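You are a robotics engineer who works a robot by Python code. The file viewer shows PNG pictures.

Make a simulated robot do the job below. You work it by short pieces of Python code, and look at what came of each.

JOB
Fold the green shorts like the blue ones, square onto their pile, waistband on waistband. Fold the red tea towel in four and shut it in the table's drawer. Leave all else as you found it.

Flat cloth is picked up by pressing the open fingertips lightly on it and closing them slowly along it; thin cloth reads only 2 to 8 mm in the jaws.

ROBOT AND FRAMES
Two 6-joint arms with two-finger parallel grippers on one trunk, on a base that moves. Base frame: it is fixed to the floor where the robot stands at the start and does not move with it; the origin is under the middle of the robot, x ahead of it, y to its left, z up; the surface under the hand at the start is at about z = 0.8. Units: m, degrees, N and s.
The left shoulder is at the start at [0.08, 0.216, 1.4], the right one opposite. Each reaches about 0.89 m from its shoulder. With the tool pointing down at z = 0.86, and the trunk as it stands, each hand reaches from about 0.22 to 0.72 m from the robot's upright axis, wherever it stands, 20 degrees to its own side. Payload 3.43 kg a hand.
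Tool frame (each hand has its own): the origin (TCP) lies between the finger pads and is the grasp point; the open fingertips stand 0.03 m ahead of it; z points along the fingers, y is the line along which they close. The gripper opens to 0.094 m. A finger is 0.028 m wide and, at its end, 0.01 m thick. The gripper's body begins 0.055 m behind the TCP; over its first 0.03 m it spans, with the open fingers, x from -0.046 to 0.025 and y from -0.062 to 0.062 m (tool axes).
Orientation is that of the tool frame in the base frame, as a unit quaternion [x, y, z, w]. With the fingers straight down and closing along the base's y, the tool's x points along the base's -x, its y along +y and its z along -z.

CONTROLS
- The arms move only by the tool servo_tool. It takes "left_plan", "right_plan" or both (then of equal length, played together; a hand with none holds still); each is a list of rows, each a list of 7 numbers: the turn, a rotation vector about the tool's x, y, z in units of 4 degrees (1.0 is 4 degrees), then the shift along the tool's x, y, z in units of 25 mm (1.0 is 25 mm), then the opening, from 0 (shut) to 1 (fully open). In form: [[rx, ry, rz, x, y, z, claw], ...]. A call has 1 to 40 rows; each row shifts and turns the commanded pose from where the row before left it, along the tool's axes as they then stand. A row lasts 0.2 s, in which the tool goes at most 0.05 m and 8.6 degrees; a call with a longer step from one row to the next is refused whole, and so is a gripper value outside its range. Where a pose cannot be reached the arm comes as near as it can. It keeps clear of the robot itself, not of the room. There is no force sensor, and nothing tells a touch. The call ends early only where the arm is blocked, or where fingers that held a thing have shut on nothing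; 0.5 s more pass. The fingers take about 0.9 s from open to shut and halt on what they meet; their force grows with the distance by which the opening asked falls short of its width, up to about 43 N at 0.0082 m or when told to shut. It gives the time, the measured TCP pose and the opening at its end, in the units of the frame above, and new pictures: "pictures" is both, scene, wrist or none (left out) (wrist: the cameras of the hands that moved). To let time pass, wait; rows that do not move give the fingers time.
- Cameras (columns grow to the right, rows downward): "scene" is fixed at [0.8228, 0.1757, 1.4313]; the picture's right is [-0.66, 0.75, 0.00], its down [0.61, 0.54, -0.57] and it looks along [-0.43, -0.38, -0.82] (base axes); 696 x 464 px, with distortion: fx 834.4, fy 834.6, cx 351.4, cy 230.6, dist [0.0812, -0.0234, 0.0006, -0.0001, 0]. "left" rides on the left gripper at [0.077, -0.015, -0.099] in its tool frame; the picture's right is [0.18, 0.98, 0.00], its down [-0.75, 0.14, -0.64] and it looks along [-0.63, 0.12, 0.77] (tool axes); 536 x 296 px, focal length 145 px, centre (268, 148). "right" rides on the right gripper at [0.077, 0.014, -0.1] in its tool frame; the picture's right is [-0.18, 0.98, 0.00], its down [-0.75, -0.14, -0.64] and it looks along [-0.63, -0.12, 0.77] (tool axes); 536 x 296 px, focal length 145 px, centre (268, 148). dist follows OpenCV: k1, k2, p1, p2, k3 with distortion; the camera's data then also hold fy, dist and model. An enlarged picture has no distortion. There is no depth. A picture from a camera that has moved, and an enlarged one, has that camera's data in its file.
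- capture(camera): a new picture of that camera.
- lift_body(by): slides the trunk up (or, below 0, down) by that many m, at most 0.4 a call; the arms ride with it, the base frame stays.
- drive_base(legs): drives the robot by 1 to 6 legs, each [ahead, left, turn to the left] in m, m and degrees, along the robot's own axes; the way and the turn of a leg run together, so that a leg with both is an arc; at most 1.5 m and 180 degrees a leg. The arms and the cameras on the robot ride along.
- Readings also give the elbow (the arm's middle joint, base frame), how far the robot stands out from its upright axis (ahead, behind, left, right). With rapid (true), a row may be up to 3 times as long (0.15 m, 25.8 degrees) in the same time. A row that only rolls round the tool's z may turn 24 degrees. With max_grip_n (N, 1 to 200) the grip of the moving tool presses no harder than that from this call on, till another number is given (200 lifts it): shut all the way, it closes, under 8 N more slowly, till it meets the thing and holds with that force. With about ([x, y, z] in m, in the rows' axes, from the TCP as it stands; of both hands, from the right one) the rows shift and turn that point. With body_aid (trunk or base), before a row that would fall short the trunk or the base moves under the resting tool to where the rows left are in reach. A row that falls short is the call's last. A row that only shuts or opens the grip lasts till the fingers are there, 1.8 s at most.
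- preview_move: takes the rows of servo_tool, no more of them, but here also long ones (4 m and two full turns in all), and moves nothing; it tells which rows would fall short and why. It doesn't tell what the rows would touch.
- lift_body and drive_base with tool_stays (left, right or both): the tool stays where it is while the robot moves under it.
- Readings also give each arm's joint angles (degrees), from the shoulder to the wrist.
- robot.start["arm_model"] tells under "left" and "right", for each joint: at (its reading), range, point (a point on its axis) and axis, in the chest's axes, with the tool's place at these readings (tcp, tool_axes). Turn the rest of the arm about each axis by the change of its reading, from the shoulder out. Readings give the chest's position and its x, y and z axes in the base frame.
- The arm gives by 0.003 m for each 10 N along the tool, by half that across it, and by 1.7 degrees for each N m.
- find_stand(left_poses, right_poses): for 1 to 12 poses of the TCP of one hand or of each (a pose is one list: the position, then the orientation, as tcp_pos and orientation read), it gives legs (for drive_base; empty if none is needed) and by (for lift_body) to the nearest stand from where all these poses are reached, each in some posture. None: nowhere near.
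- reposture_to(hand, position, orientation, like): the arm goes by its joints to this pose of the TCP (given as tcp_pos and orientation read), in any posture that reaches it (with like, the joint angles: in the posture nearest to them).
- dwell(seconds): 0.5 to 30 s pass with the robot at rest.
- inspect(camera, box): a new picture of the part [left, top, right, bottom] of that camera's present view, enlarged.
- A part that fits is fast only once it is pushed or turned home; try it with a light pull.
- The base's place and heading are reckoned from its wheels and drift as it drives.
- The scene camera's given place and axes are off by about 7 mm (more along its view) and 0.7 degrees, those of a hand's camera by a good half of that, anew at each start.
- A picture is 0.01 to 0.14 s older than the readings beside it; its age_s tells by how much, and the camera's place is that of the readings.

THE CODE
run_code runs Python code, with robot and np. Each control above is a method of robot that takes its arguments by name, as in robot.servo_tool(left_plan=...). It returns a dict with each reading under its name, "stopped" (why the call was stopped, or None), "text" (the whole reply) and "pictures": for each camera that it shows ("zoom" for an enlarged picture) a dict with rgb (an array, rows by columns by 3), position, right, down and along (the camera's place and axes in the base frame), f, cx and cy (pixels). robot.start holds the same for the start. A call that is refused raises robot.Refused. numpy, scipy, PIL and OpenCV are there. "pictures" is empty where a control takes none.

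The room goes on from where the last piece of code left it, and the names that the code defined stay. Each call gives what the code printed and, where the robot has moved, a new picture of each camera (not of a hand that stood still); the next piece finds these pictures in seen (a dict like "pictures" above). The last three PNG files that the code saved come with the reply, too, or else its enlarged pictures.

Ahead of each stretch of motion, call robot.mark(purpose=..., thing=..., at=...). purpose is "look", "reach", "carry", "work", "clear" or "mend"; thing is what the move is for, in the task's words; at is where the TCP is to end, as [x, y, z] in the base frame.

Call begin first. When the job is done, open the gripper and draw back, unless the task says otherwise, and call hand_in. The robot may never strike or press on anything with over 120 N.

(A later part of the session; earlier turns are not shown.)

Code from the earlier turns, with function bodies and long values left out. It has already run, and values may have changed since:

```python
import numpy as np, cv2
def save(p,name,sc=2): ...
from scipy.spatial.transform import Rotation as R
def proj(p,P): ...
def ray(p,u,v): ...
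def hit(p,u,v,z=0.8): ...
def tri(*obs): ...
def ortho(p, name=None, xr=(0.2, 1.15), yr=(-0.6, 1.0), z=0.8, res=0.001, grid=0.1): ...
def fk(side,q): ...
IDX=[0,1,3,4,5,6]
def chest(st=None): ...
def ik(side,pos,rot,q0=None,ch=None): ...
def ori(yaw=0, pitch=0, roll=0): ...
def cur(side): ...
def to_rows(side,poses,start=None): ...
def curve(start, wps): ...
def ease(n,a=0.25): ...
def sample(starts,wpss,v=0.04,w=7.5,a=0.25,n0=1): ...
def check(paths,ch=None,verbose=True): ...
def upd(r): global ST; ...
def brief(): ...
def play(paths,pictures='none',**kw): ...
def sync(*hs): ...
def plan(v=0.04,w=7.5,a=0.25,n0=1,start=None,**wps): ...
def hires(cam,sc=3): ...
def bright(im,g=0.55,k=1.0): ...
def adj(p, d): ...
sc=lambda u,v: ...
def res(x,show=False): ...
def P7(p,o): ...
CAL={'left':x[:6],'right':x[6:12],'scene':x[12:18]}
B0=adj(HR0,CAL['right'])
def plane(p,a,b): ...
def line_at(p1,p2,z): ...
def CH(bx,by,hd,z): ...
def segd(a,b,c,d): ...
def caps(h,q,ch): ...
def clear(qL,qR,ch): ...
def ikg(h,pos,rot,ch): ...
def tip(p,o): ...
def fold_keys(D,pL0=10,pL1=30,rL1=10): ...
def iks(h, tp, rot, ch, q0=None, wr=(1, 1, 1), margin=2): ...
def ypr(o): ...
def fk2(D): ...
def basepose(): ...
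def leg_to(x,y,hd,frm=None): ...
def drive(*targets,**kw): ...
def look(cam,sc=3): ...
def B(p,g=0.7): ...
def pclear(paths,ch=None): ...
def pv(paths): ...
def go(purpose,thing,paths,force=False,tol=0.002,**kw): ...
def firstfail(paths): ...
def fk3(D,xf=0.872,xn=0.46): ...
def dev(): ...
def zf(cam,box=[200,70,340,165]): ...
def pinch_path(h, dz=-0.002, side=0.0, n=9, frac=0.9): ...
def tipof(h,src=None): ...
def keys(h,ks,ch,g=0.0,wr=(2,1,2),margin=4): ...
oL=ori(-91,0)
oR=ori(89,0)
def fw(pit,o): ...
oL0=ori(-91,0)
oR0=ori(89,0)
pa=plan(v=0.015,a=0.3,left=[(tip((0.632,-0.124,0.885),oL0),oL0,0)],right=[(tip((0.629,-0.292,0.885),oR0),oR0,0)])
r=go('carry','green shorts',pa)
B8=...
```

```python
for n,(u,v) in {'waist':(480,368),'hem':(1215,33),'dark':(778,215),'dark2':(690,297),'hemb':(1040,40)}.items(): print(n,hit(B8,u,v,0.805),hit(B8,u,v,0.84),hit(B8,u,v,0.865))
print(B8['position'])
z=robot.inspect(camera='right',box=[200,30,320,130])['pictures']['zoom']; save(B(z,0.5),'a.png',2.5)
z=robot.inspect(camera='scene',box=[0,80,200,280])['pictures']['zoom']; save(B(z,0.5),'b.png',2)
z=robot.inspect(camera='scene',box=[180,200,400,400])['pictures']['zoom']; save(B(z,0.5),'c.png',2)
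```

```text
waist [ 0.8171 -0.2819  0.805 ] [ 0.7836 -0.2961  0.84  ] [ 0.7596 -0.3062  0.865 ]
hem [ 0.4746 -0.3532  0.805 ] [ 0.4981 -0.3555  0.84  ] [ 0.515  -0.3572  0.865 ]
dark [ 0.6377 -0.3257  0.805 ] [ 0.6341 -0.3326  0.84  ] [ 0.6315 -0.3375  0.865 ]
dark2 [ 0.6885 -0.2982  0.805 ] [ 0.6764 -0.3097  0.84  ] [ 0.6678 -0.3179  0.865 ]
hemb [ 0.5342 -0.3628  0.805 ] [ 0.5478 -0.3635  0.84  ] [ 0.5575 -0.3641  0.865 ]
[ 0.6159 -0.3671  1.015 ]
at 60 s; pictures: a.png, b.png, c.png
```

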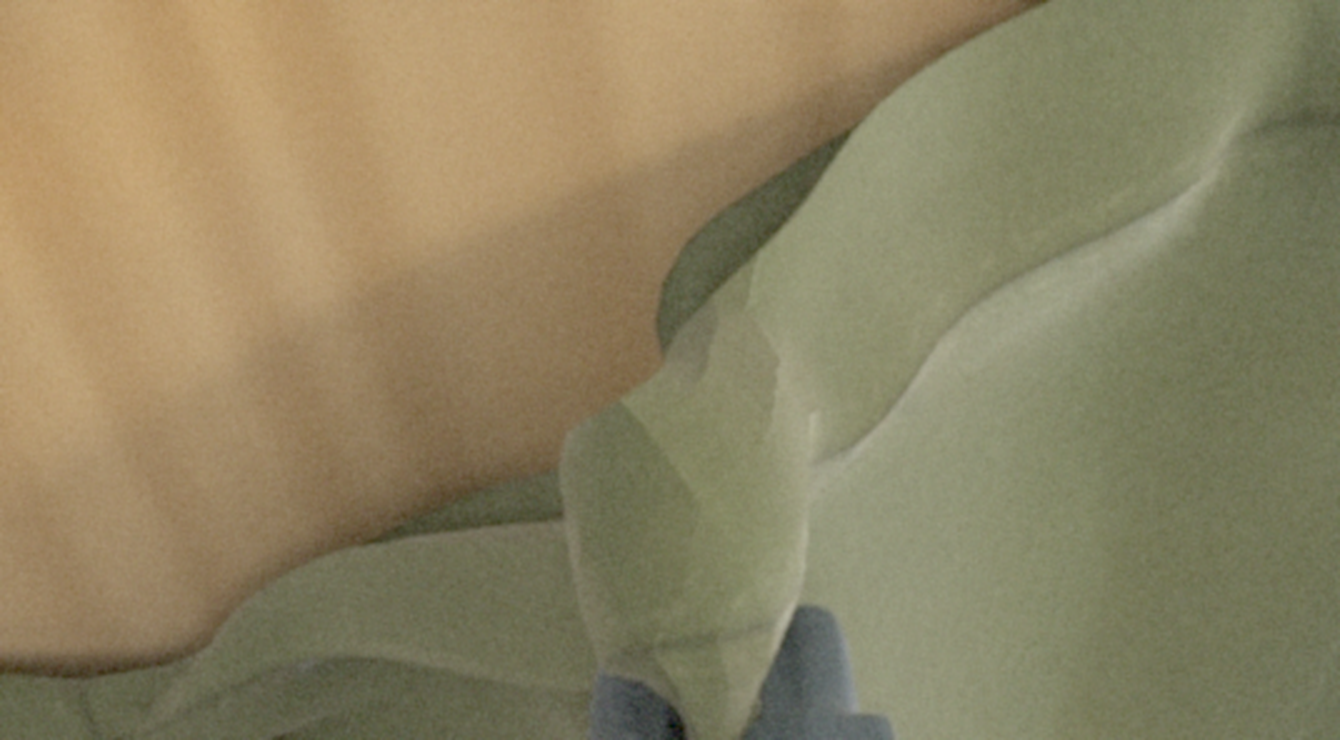

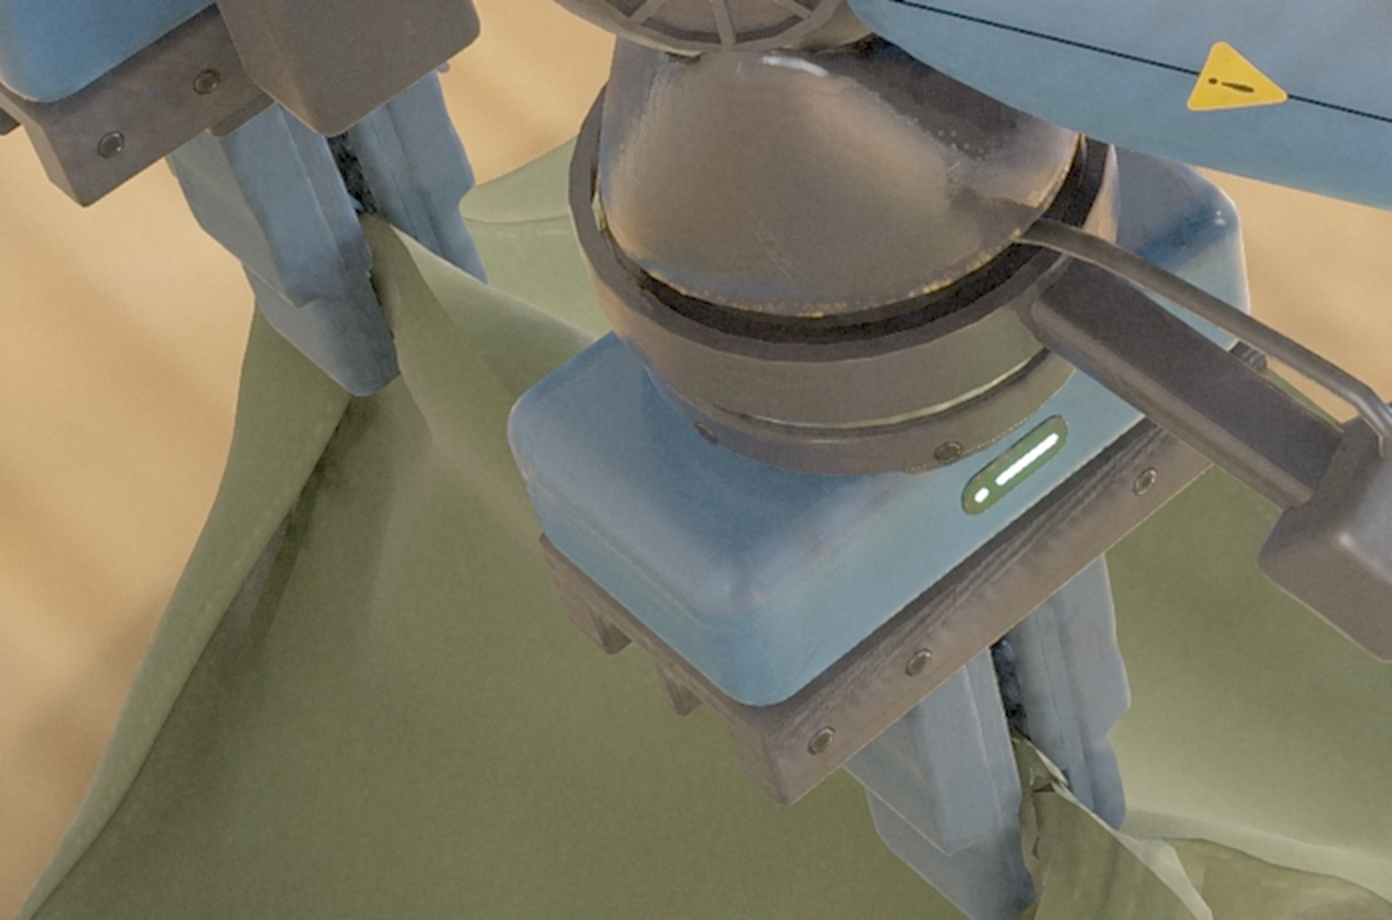

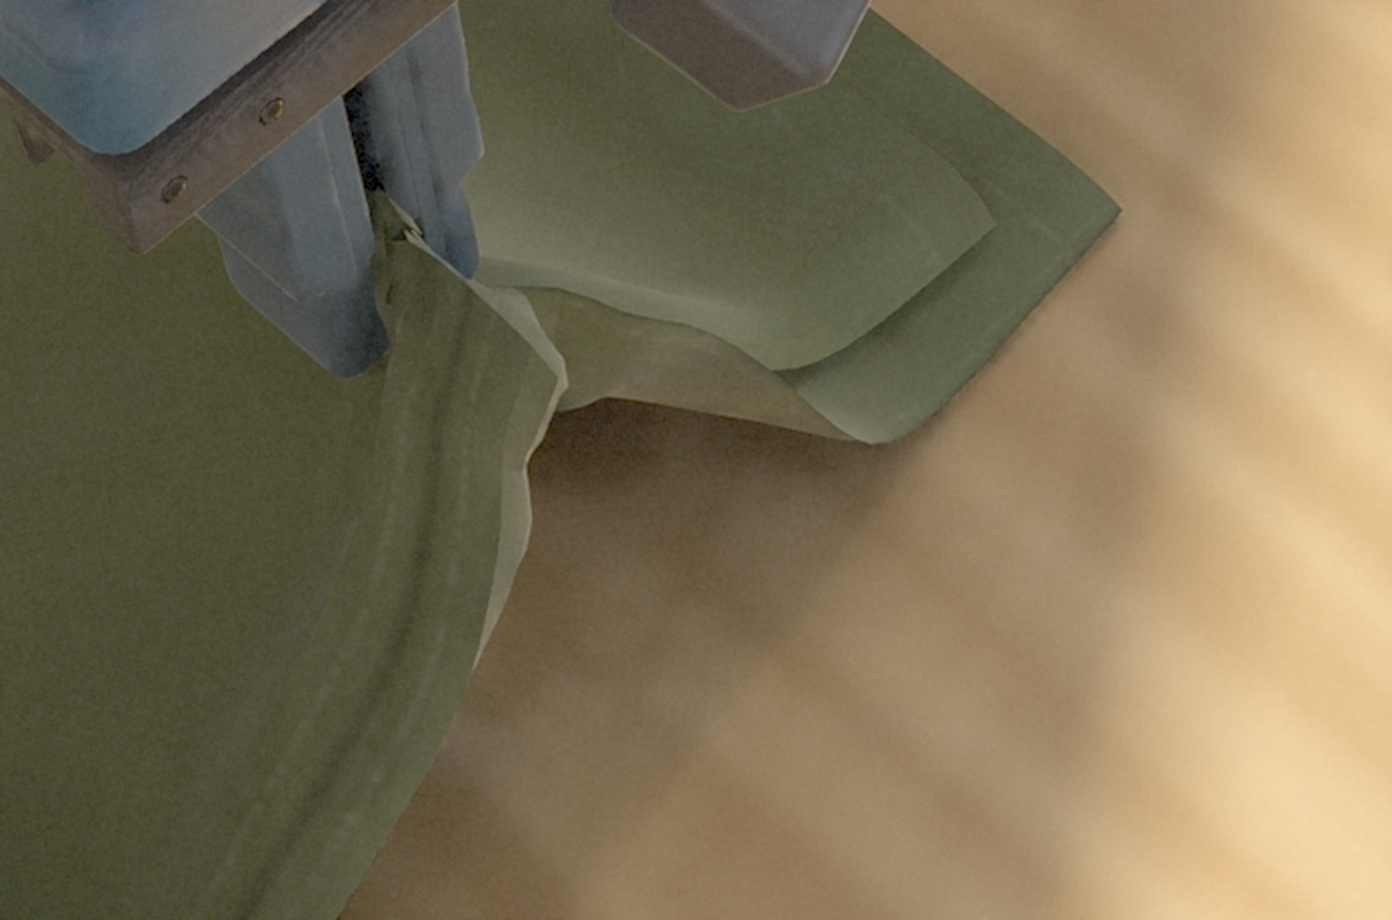

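```python
z=adj(robot.inspect(camera='scene',box=[180,200,400,400])['pictures']['zoom'],CAL['scene'])
for u,v in [(870,440),(750,420),(610,397),(560,410),(1120,210),(995,225),(480,660)]: print(u,v,hit(z,u/2,v/2,0.803))
z=robot.inspect(camera='scene',box=[230,255,330,330])['pictures']['zoom']; save(B(z,0.45),'c.png',2)
z=robot.inspect(camera='left',box=[200,30,320,130])['pictures']['zoom']; save(B(z,0.5),'a.png',2.5)
```

```text
870 440 [ 0.5631 -0.0797  0.803 ]
750 420 [ 0.5747 -0.0992  0.803 ]
610 397 [ 0.5883 -0.1221  0.803 ]
560 410 [ 0.5965 -0.1271  0.803 ]
1120 210 [ 0.4937 -0.0781  0.803 ]
995 225 [ 0.5122 -0.0938  0.803 ]
480 660 [ 0.6424 -0.1012  0.803 ]
at 60 s; pictures: c.png, a.png
```

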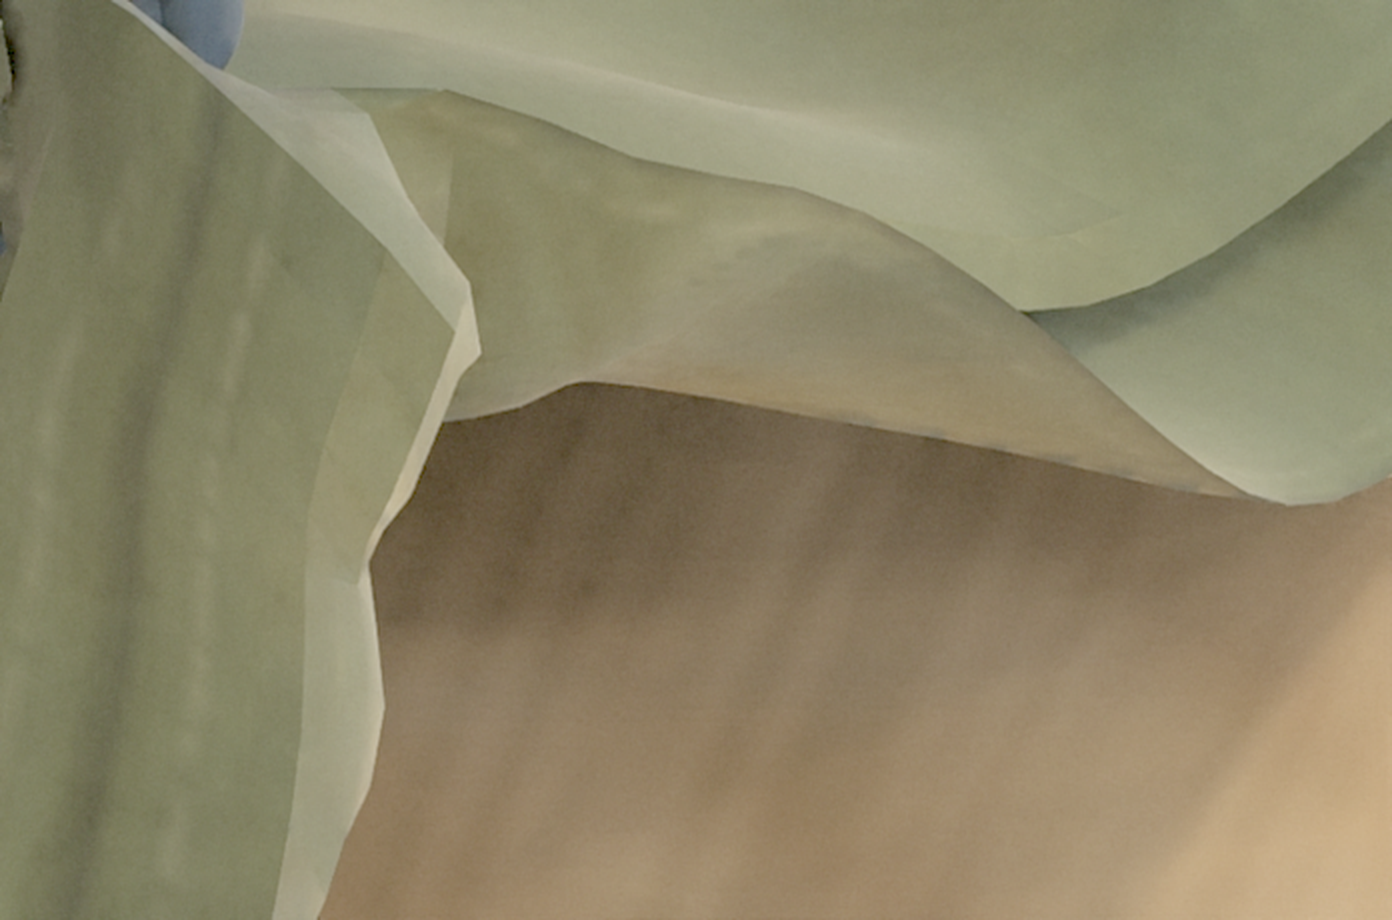

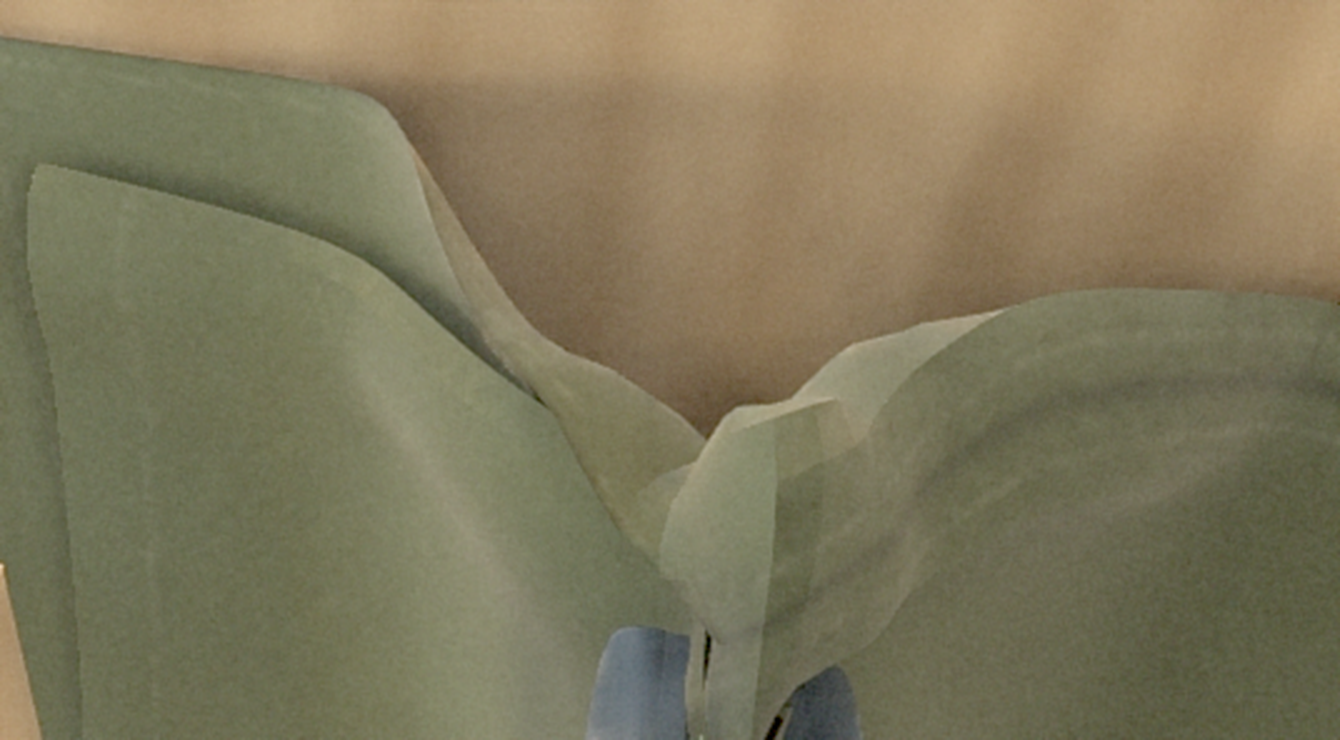

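```python
pa=plan(v=0.015,a=0.3,left=[(tip((0.635,-0.124,0.94),fw(10,oL0)),fw(10,oL0),0)],right=[(tip((0.632,-0.292,0.94),fw(10,oR0)),fw(10,oR0),0)])
r=go('carry','green shorts',pa); dev()
if r: A9=look('left'); B9=look('right'); save(B(A9,0.6),'a.png',1); save(B(B9,0.6),'b.png',1)
```

```text
left 5 rows err 0.0027 at 4 qmin [ -25.   19.   93.   -8. -115.  -46.] qmax [ -22.   20.  103.   -1. -113.  -45.] elbow zmin 1.031 dq 3.0
right 5 rows err 0.0000 at 1 qmin [ -11.   24.   83.    0. -110. -102.] qmax [ -10.   27.   96.    2. -109. -101.] elbow zmin 1.044 dq 4.0
clearance min 0.068 at 0
preview: every row is in reach
NOT RUN
left meas-cmd mm [-0.5 -0.9 -0.1] rot [-0.  -0.2 -0.1] w 0.0092
right meas-cmd mm [ 0.6  2.5 -0.7] rot [0.  0.2 0.4] w 0.0092
at 60 s; pictures: scene
```

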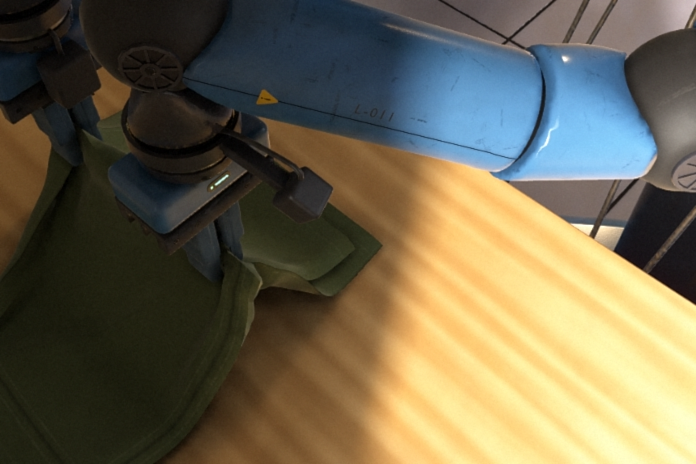

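```python
robot.mark(purpose='carry',thing='green shorts',at=[0.632,-0.124,0.965])
r=robot.lift_body(by=0.05); upd(r); sync(); brief()
A9=look('left'); B9=look('right'); save(B(A9,0.6),'a.png',1); save(B(B9,0.6),'b.png',1)
```

```text
left [0.632, -0.125, 0.9641] [0.714, 0.7, 0.001, 0.001] w 0.0092 cmd [ 0.632  -0.125   0.9641] q [-22.0, 20.6, 0.0, 91.6, 0.0, -112.1, -45.3]
right [0.6301, -0.2898, 0.9636] [-0.703, 0.711, 0.001, 0.0] w 0.0092 cmd [ 0.6301 -0.2898  0.9636] q [-11.6, 27.3, 0.0, 81.0, 0.0, -108.4, -101.5]
base [0.1424, 0.0464, -23.7] chest [0.1441, 0.0477, 1.4095] out [0.64, 0.4, 0.35, 0.34] t 61.5
at 62 s; pictures: scene, right, left, a.png, b.png
```

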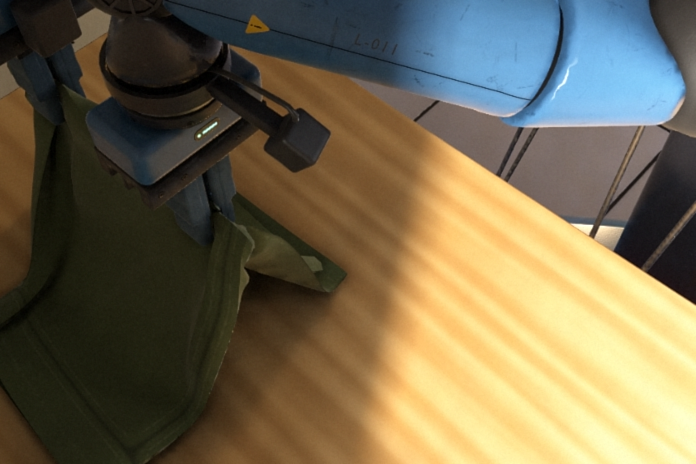

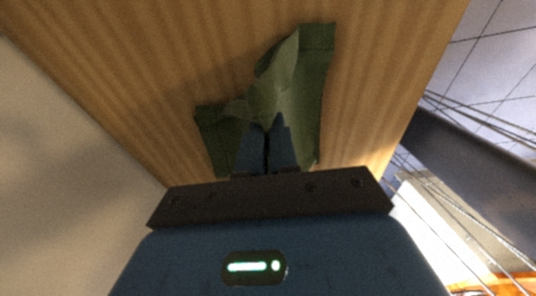

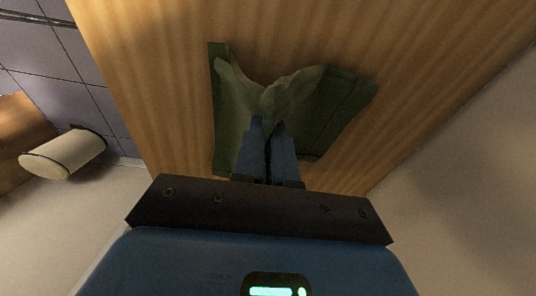

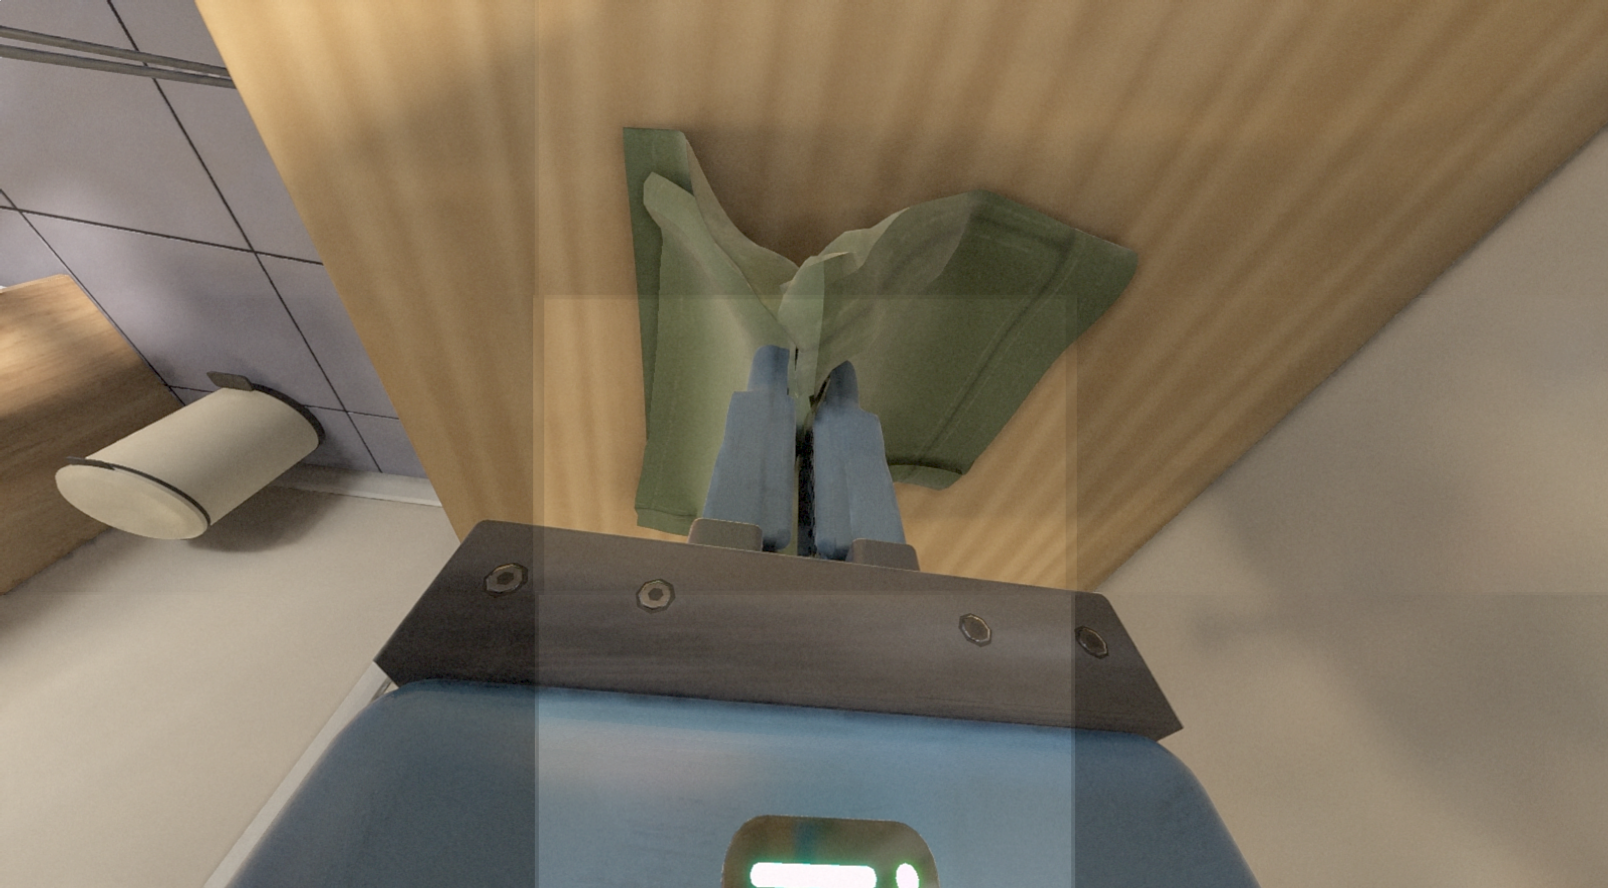

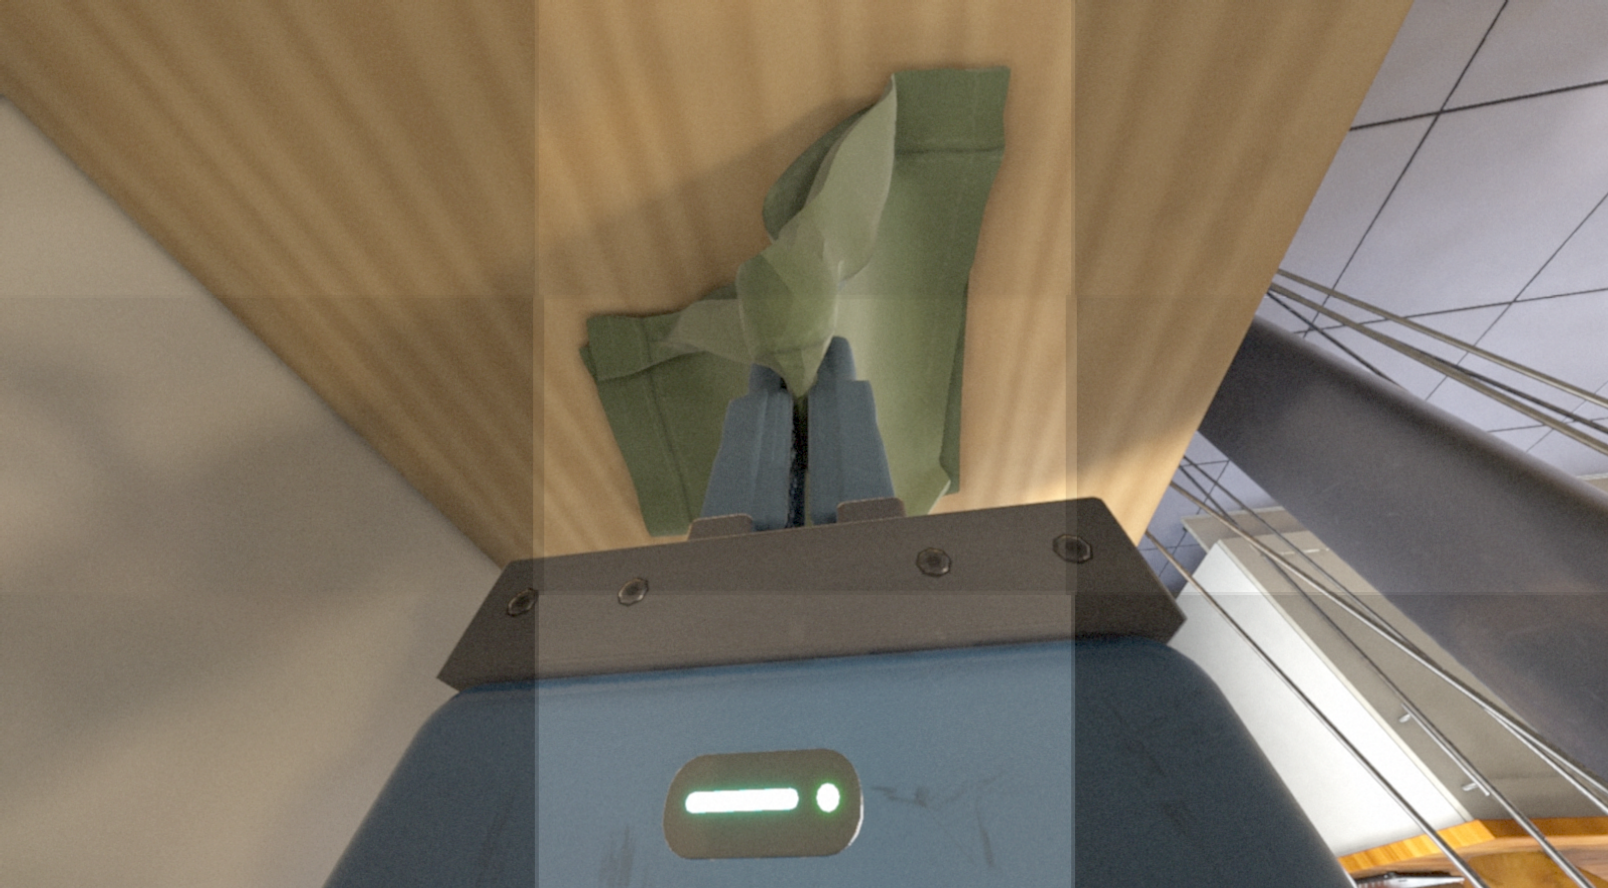

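```python
def hitax(p,u,v,ax,val):
    d=ray(p,u,v); o=np.array(p['position']); return o+d*(val-o[ax])/d[ax]
w1=hitax(B0,1342,795,0,1.008); w2=hitax(B0,1378,835,0,1.008); print(w1,w2,hitax(B0,1392,772,1,w1[1]),hitax(B0,1425,820,1,w2[1]))
def pair(c,psi,phi,g=0.0,half=0.0828):
    Rz=R.from_euler('z',psi,degrees=True); out={}
    for h,sg in(('left',1),('right',-1)):
        o=Rz*fw(phi,ori(-90*sg)); out[h]=(tip(np.array(c)+Rz.apply([0,sg*half,0]),o),o,g)
    return out
def pairs(lst,**k):
    ps=[pair(*a,**k) for a in lst]; return {h:[p[h] for p in ps] for h in('left','right')}
for B_ in [(0.17,0.36,10,1.41),(0.17,0.36,14,1.41),(0.17,0.36,14,1.36)]:
    ch=CH(*B_); print(B_)
    for c,phi in [((0.86,0.629,1.12),45),((0.94,0.629,1.07),50),((0.85,0.629,0.97),50),((0.74,0.629,0.86),60),((0.68,0.629,0.90),60)]:
        p=pair(c,-1,phi); qs={h:ikg(h,p[h][0],p[h][1],ch) for h in p}
        print('  ',c,[(qs[h][0][IDX].round(0),round(qs[h][1],3)) for h in qs],round(clear(qs['left'][0],qs['right'][0],ch),3))
```

```text
[1.008  0.1403 0.9549] [1.008  0.1446 0.9804] [0.9438 0.1403 0.954 ] [0.9552 0.1446 0.9799]
(0.17, 0.36, 10, 1.41)
   (0.86, 0.629, 1.12) [(array([   5.,   32.,   95.,   11.,  -83., -103.]), np.float64(0.0)), (array([-34.,  41.,  78., -30., -85., -52.]), np.float64(0.0))] 0.066
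   (0.94, 0.629, 1.07) [(array([   3.,   38.,   71.,   12.,  -61., -105.]), np.float64(0.0)), (array([-29.,  48.,  54., -34., -64., -45.]), np.float64(0.0))] 0.066
   (0.85, 0.629, 0.97) [(array([   6.,   20.,   83.,   15.,  -56., -110.]), np.float64(0.0)), (array([-35.,  32.,  64., -39., -63., -36.]), np.float64(0.0))] 0.064
   (0.74, 0.629, 0.86) [(array([  12.,    0.,   83.,   39.,  -32., -136.]), np.float64(0.0)), (array([-47.,  20.,  57., -62., -56.,  -5.]), np.float64(0.0))] 0.058
   (0.68, 0.629, 0.9) [(array([  16.,   -9.,  101.,   37.,  -41., -134.]), np.float64(0.0)), (array([-54.,  13.,  75., -58., -68., -11.]), np.float64(0.0))] 0.053
(0.17, 0.36, 14, 1.41)
   (0.86, 0.629, 1.12) [(array([   0.,   34.,   91.,   11.,  -82., -102.]), np.float64(0.0)), (array([-30.,  39.,  83., -30., -87., -53.]), np.float64(0.0))] 0.066
   (0.94, 0.629, 1.07) [(array([  -1.,   41.,   66.,   12.,  -59., -105.]), np.float64(0.0)), (array([-26.,  44.,  61., -33., -66., -47.]), np.float64(0.0))] 0.066
   (0.85, 0.629, 0.97) [(array([   1.,   23.,   79.,   15.,  -54., -109.]), np.float64(0.0)), (array([-32.,  29.,  69., -38., -65., -37.]), np.float64(0.0))] 0.065
   (0.74, 0.629, 0.86) [(array([   6.,    3.,   81.,   38.,  -31., -135.]), np.float64(0.0)), (array([-44.,  17.,  62., -61., -58.,  -6.]), np.float64(0.0))] 0.06
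   (0.68, 0.629, 0.9) [(array([  10.,   -7.,   99.,   35.,  -40., -132.]), np.float64(0.0)), (array([-51.,  10.,  79., -58., -69., -11.]), np.float64(0.0))] 0.055
(0.17, 0.36, 14, 1.36)
   (0.86, 0.629, 1.12) [(array([   0.,   39.,   93.,   11.,  -88., -101.]), np.float64(0.0)), (array([-30.,  43.,  85., -30., -92., -56.]), np.float64(0.0))] 0.066
   (0.94, 0.629, 1.07) [(array([  -1.,   43.,   71.,   11.,  -66., -104.]), np.float64(0.0)), (array([-26.,  46.,  66., -31., -73., -51.]), np.float64(0.0))] 0.066
   (0.85, 0.629, 0.97) [(array([   1.,   24.,   86.,   14.,  -62., -107.]), np.float64(0.0)), (array([-32.,  30.,  76., -36., -71., -43.]), np.float64(0.0))] 0.065
   (0.74, 0.629, 0.86) [(array([   6.,    1.,   91.,   30.,  -39., -126.]), np.float64(0.0)), (array([-44.,  15.,  74., -56., -63., -16.]), np.float64(0.0))] 0.059
   (0.68, 0.629, 0.9) [(array([  10.,   -7.,  108.,   30.,  -47., -125.]), np.float64(0.0)), (array([-51.,  10.,  88., -55., -74., -20.]), np.float64(0.0))] 0.056
at 62 s; pictures: none, as the robot has not moved
```

```python
def remap(c,psi,frm,to):
    # a pose given for base pose frm, as it is when the base is at 'to'
    a=R.from_euler('z',to[2]-frm[2],degrees=True); return a.apply(np.array(c)-[frm[0],frm[1],0])+[to[0],to[1],0],psi+to[2]-frm[2]
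TB=(0.155,0.36,12)
cc,ps=remap((0.77,0.629,1.125),-1,TB,basepose()); print(cc,ps)
pa=plan(v=0.022,w=4.5,a=0.3,**pairs([((0.637,-0.2074,1.01),-0.7,18),((0.665,-0.195,1.09),-6,33),(cc,ps,42)]))
r=go('carry','green shorts',pa); dev()
if r: A9=look('left'); B9=look('right'); save(B(A9,0.6),'a.png',1); save(B(B9,0.6),'b.png',1)
```

```text
[ 0.8002 -0.0943  1.125 ] -36.84032455890102
left 25 rows err 0.0000 at 9 qmin [ -29.   18.   93.  -25. -114. -102.] qmax [  5.  26. 121.  12. -94. -45.] elbow zmin 1.076 dq 4.0
right 25 rows err 0.0000 at 9 qmin [ -37.   21.   83.  -31. -108. -102.] qmax [-10.  35. 116.   4. -97. -53.] elbow zmin 1.083 dq 4.0
clearance min 0.062 at 18
preview: every row is in reach
left [0.8343, -0.0154, 1.147] [0.834, 0.419, 0.158, 0.322] w 0.009 cmd [ 0.8337 -0.016   1.1473] q [4.7, 26.4, 0.0, 108.7, 12.0, -94.3, -102.3]
right [0.7355, -0.1481, 1.1482] [-0.417, 0.836, -0.319, 0.161] w 0.0088 cmd [ 0.7344 -0.1486  1.1473] q [-36.9, 34.7, 0.0, 93.7, -31.0, -97.2, -52.7]
base [0.1424, 0.0464, -23.7] chest [0.1443, 0.0482, 1.4095] out [0.69, 0.4, 0.35, 0.34] t 67.1
left meas-cmd mm [ 0.6  0.6 -0.3] rot [-0.3  0.2  0.1] w 0.009
right meas-cmd mm [1.1 0.5 0.9] rot [ 0.2  0.  -0.1] w 0.0088
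at 68 s; pictures: scene, right, left, a.png, b.png
```

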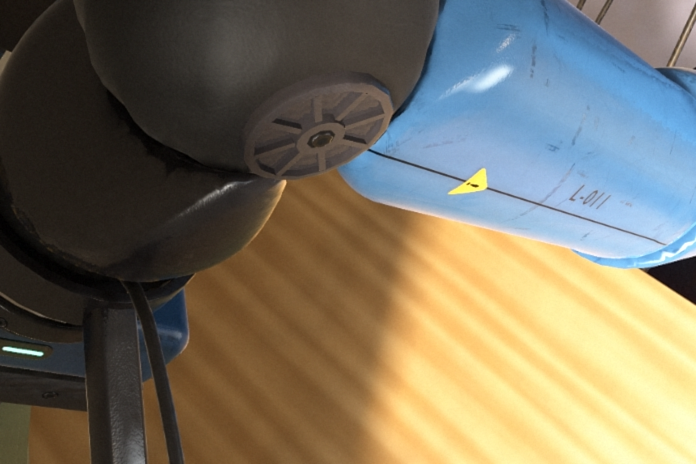

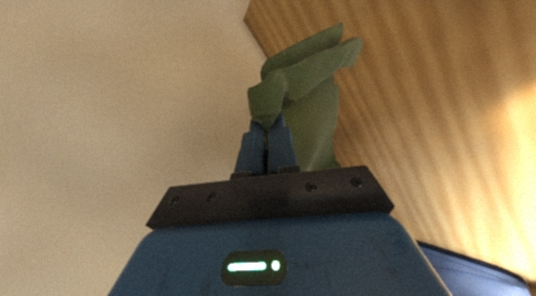

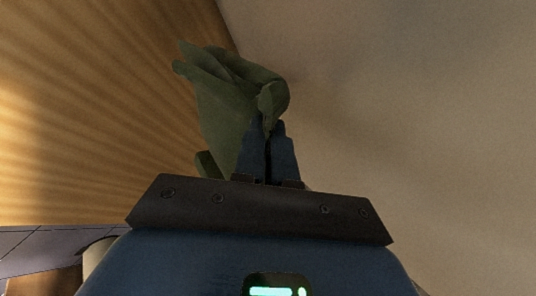

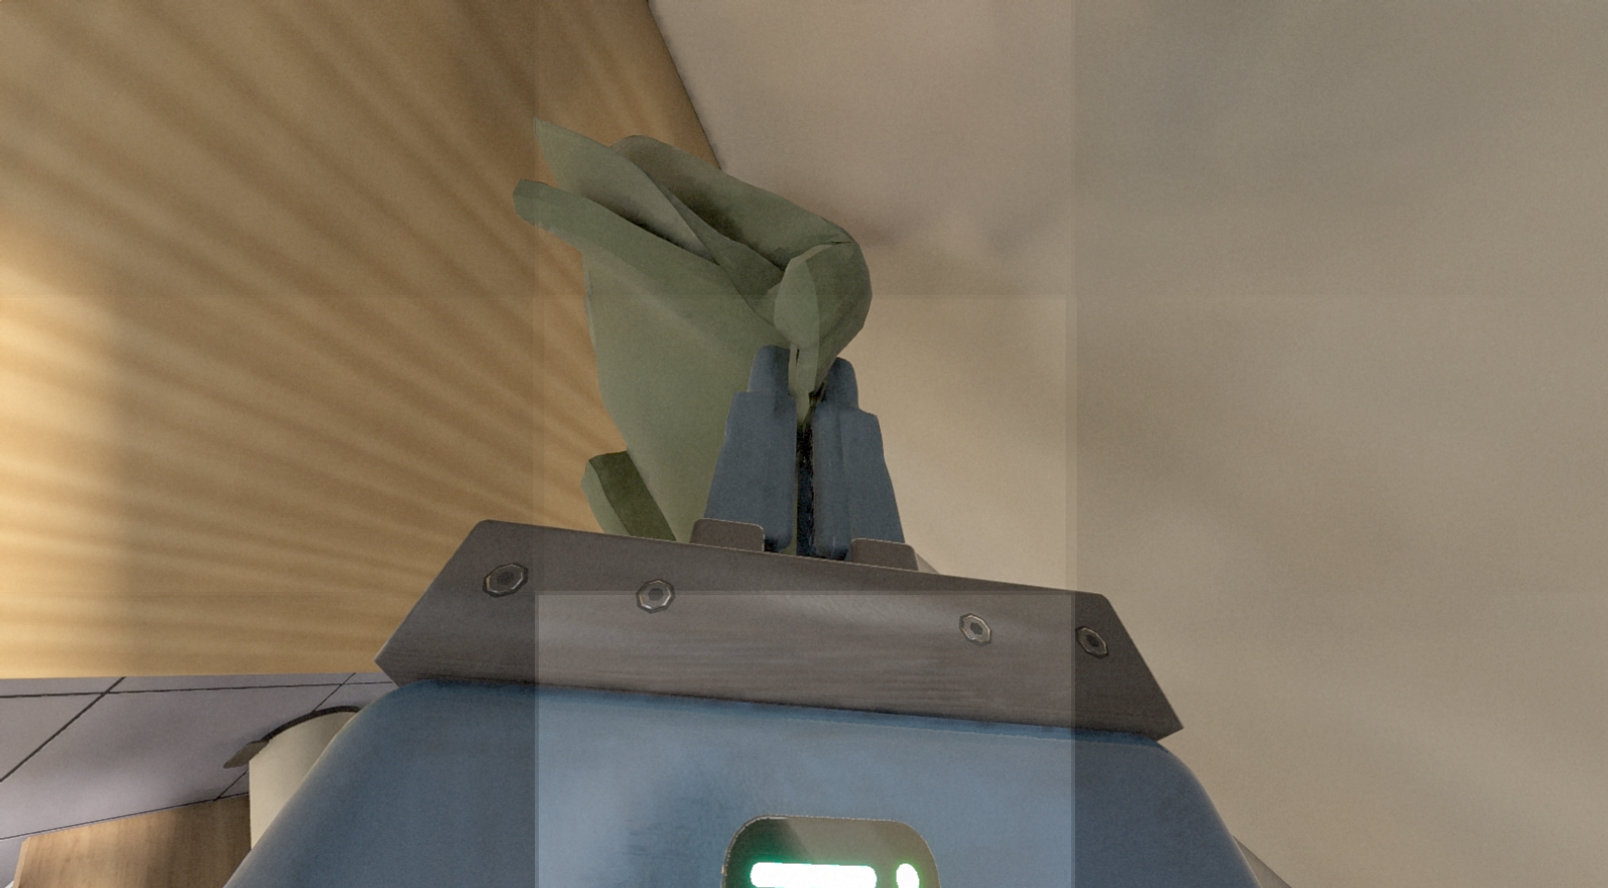

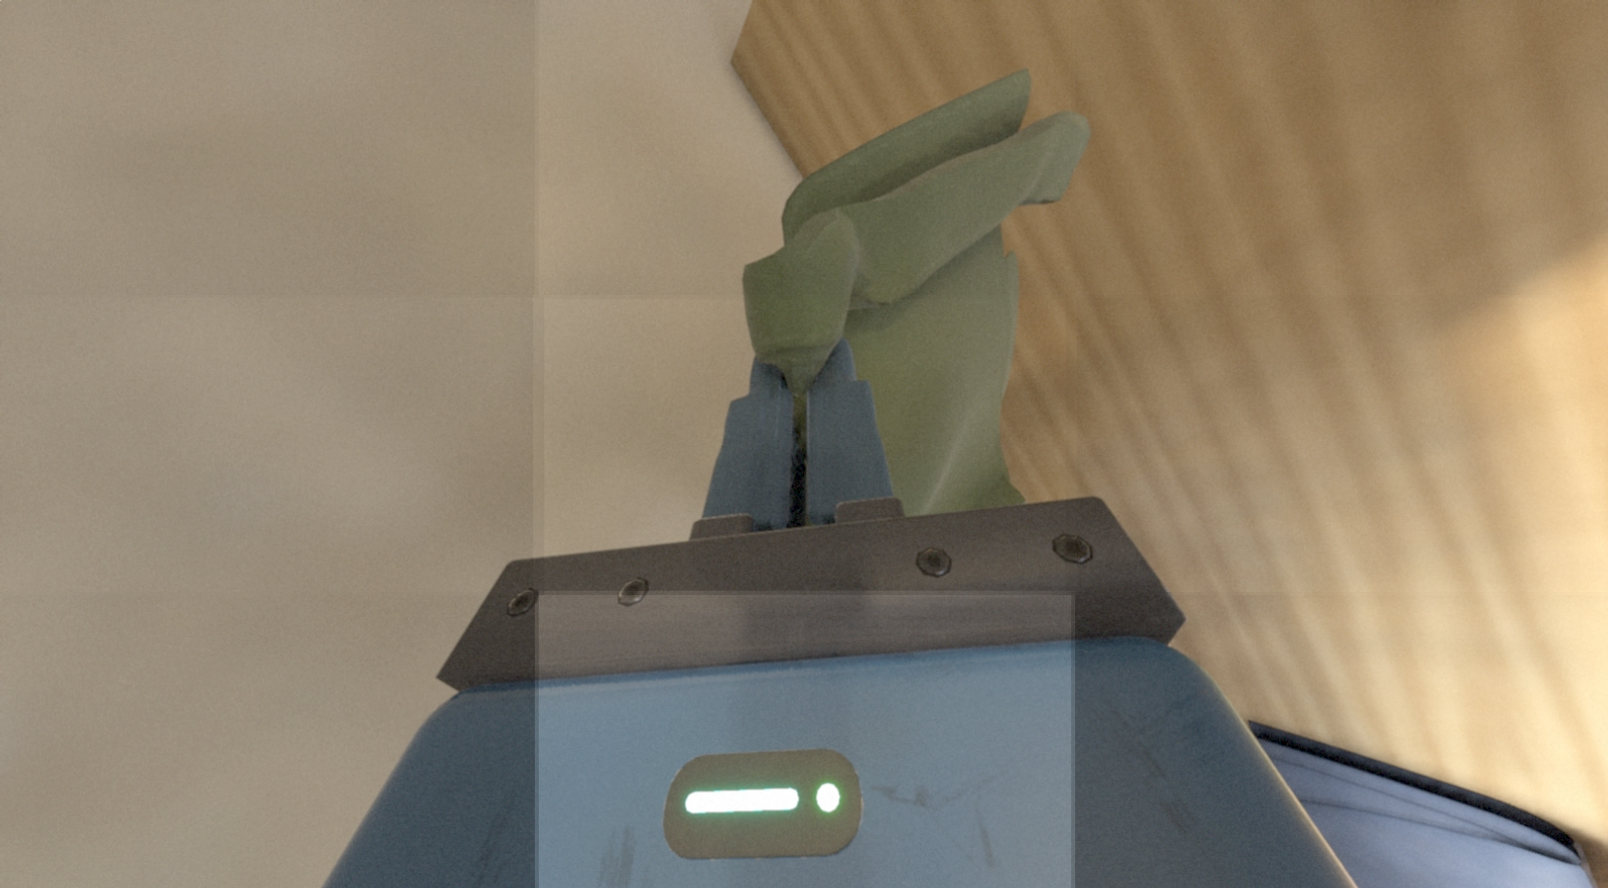

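```python
robot.mark(purpose='carry',thing='green shorts',at=[0.75,0.712,1.147])
r=drive((0.125,0.2,-6),TB); brief()
A9=look('left'); B9=look('right'); save(B(A9,0.6),'a.png',1); save(B(B9,0.6),'b.png',1)
print(tipof('left'),tipof('right'))
```

```text
legs [[-0.058  0.142 17.84 ]
 [ 0.038  0.159 18.   ]]
left [0.7465, 0.7136, 1.1474] [0.664, 0.656, 0.252, 0.256] w 0.0088 cmd [0.7465 0.7136 1.1474] q [4.7, 26.3, 0.0, 108.9, 11.9, -94.3, -102.5]
right [0.7458, 0.5479, 1.1484] [-0.654, 0.666, -0.254, 0.253] w 0.0085 cmd [0.7458 0.5479 1.1484] q [-36.9, 34.7, 0.0, 93.8, -31.0, -97.2, -52.4]
base [0.1544, 0.3543, 12.4] chest [0.1526, 0.358, 1.4095] out [0.69, 0.41, 0.36, 0.32] t 71.4
[0.7666 0.7133 1.1251] [0.7659 0.5477 1.1261]
at 74 s; pictures: scene, right, left, a.png, b.png
```

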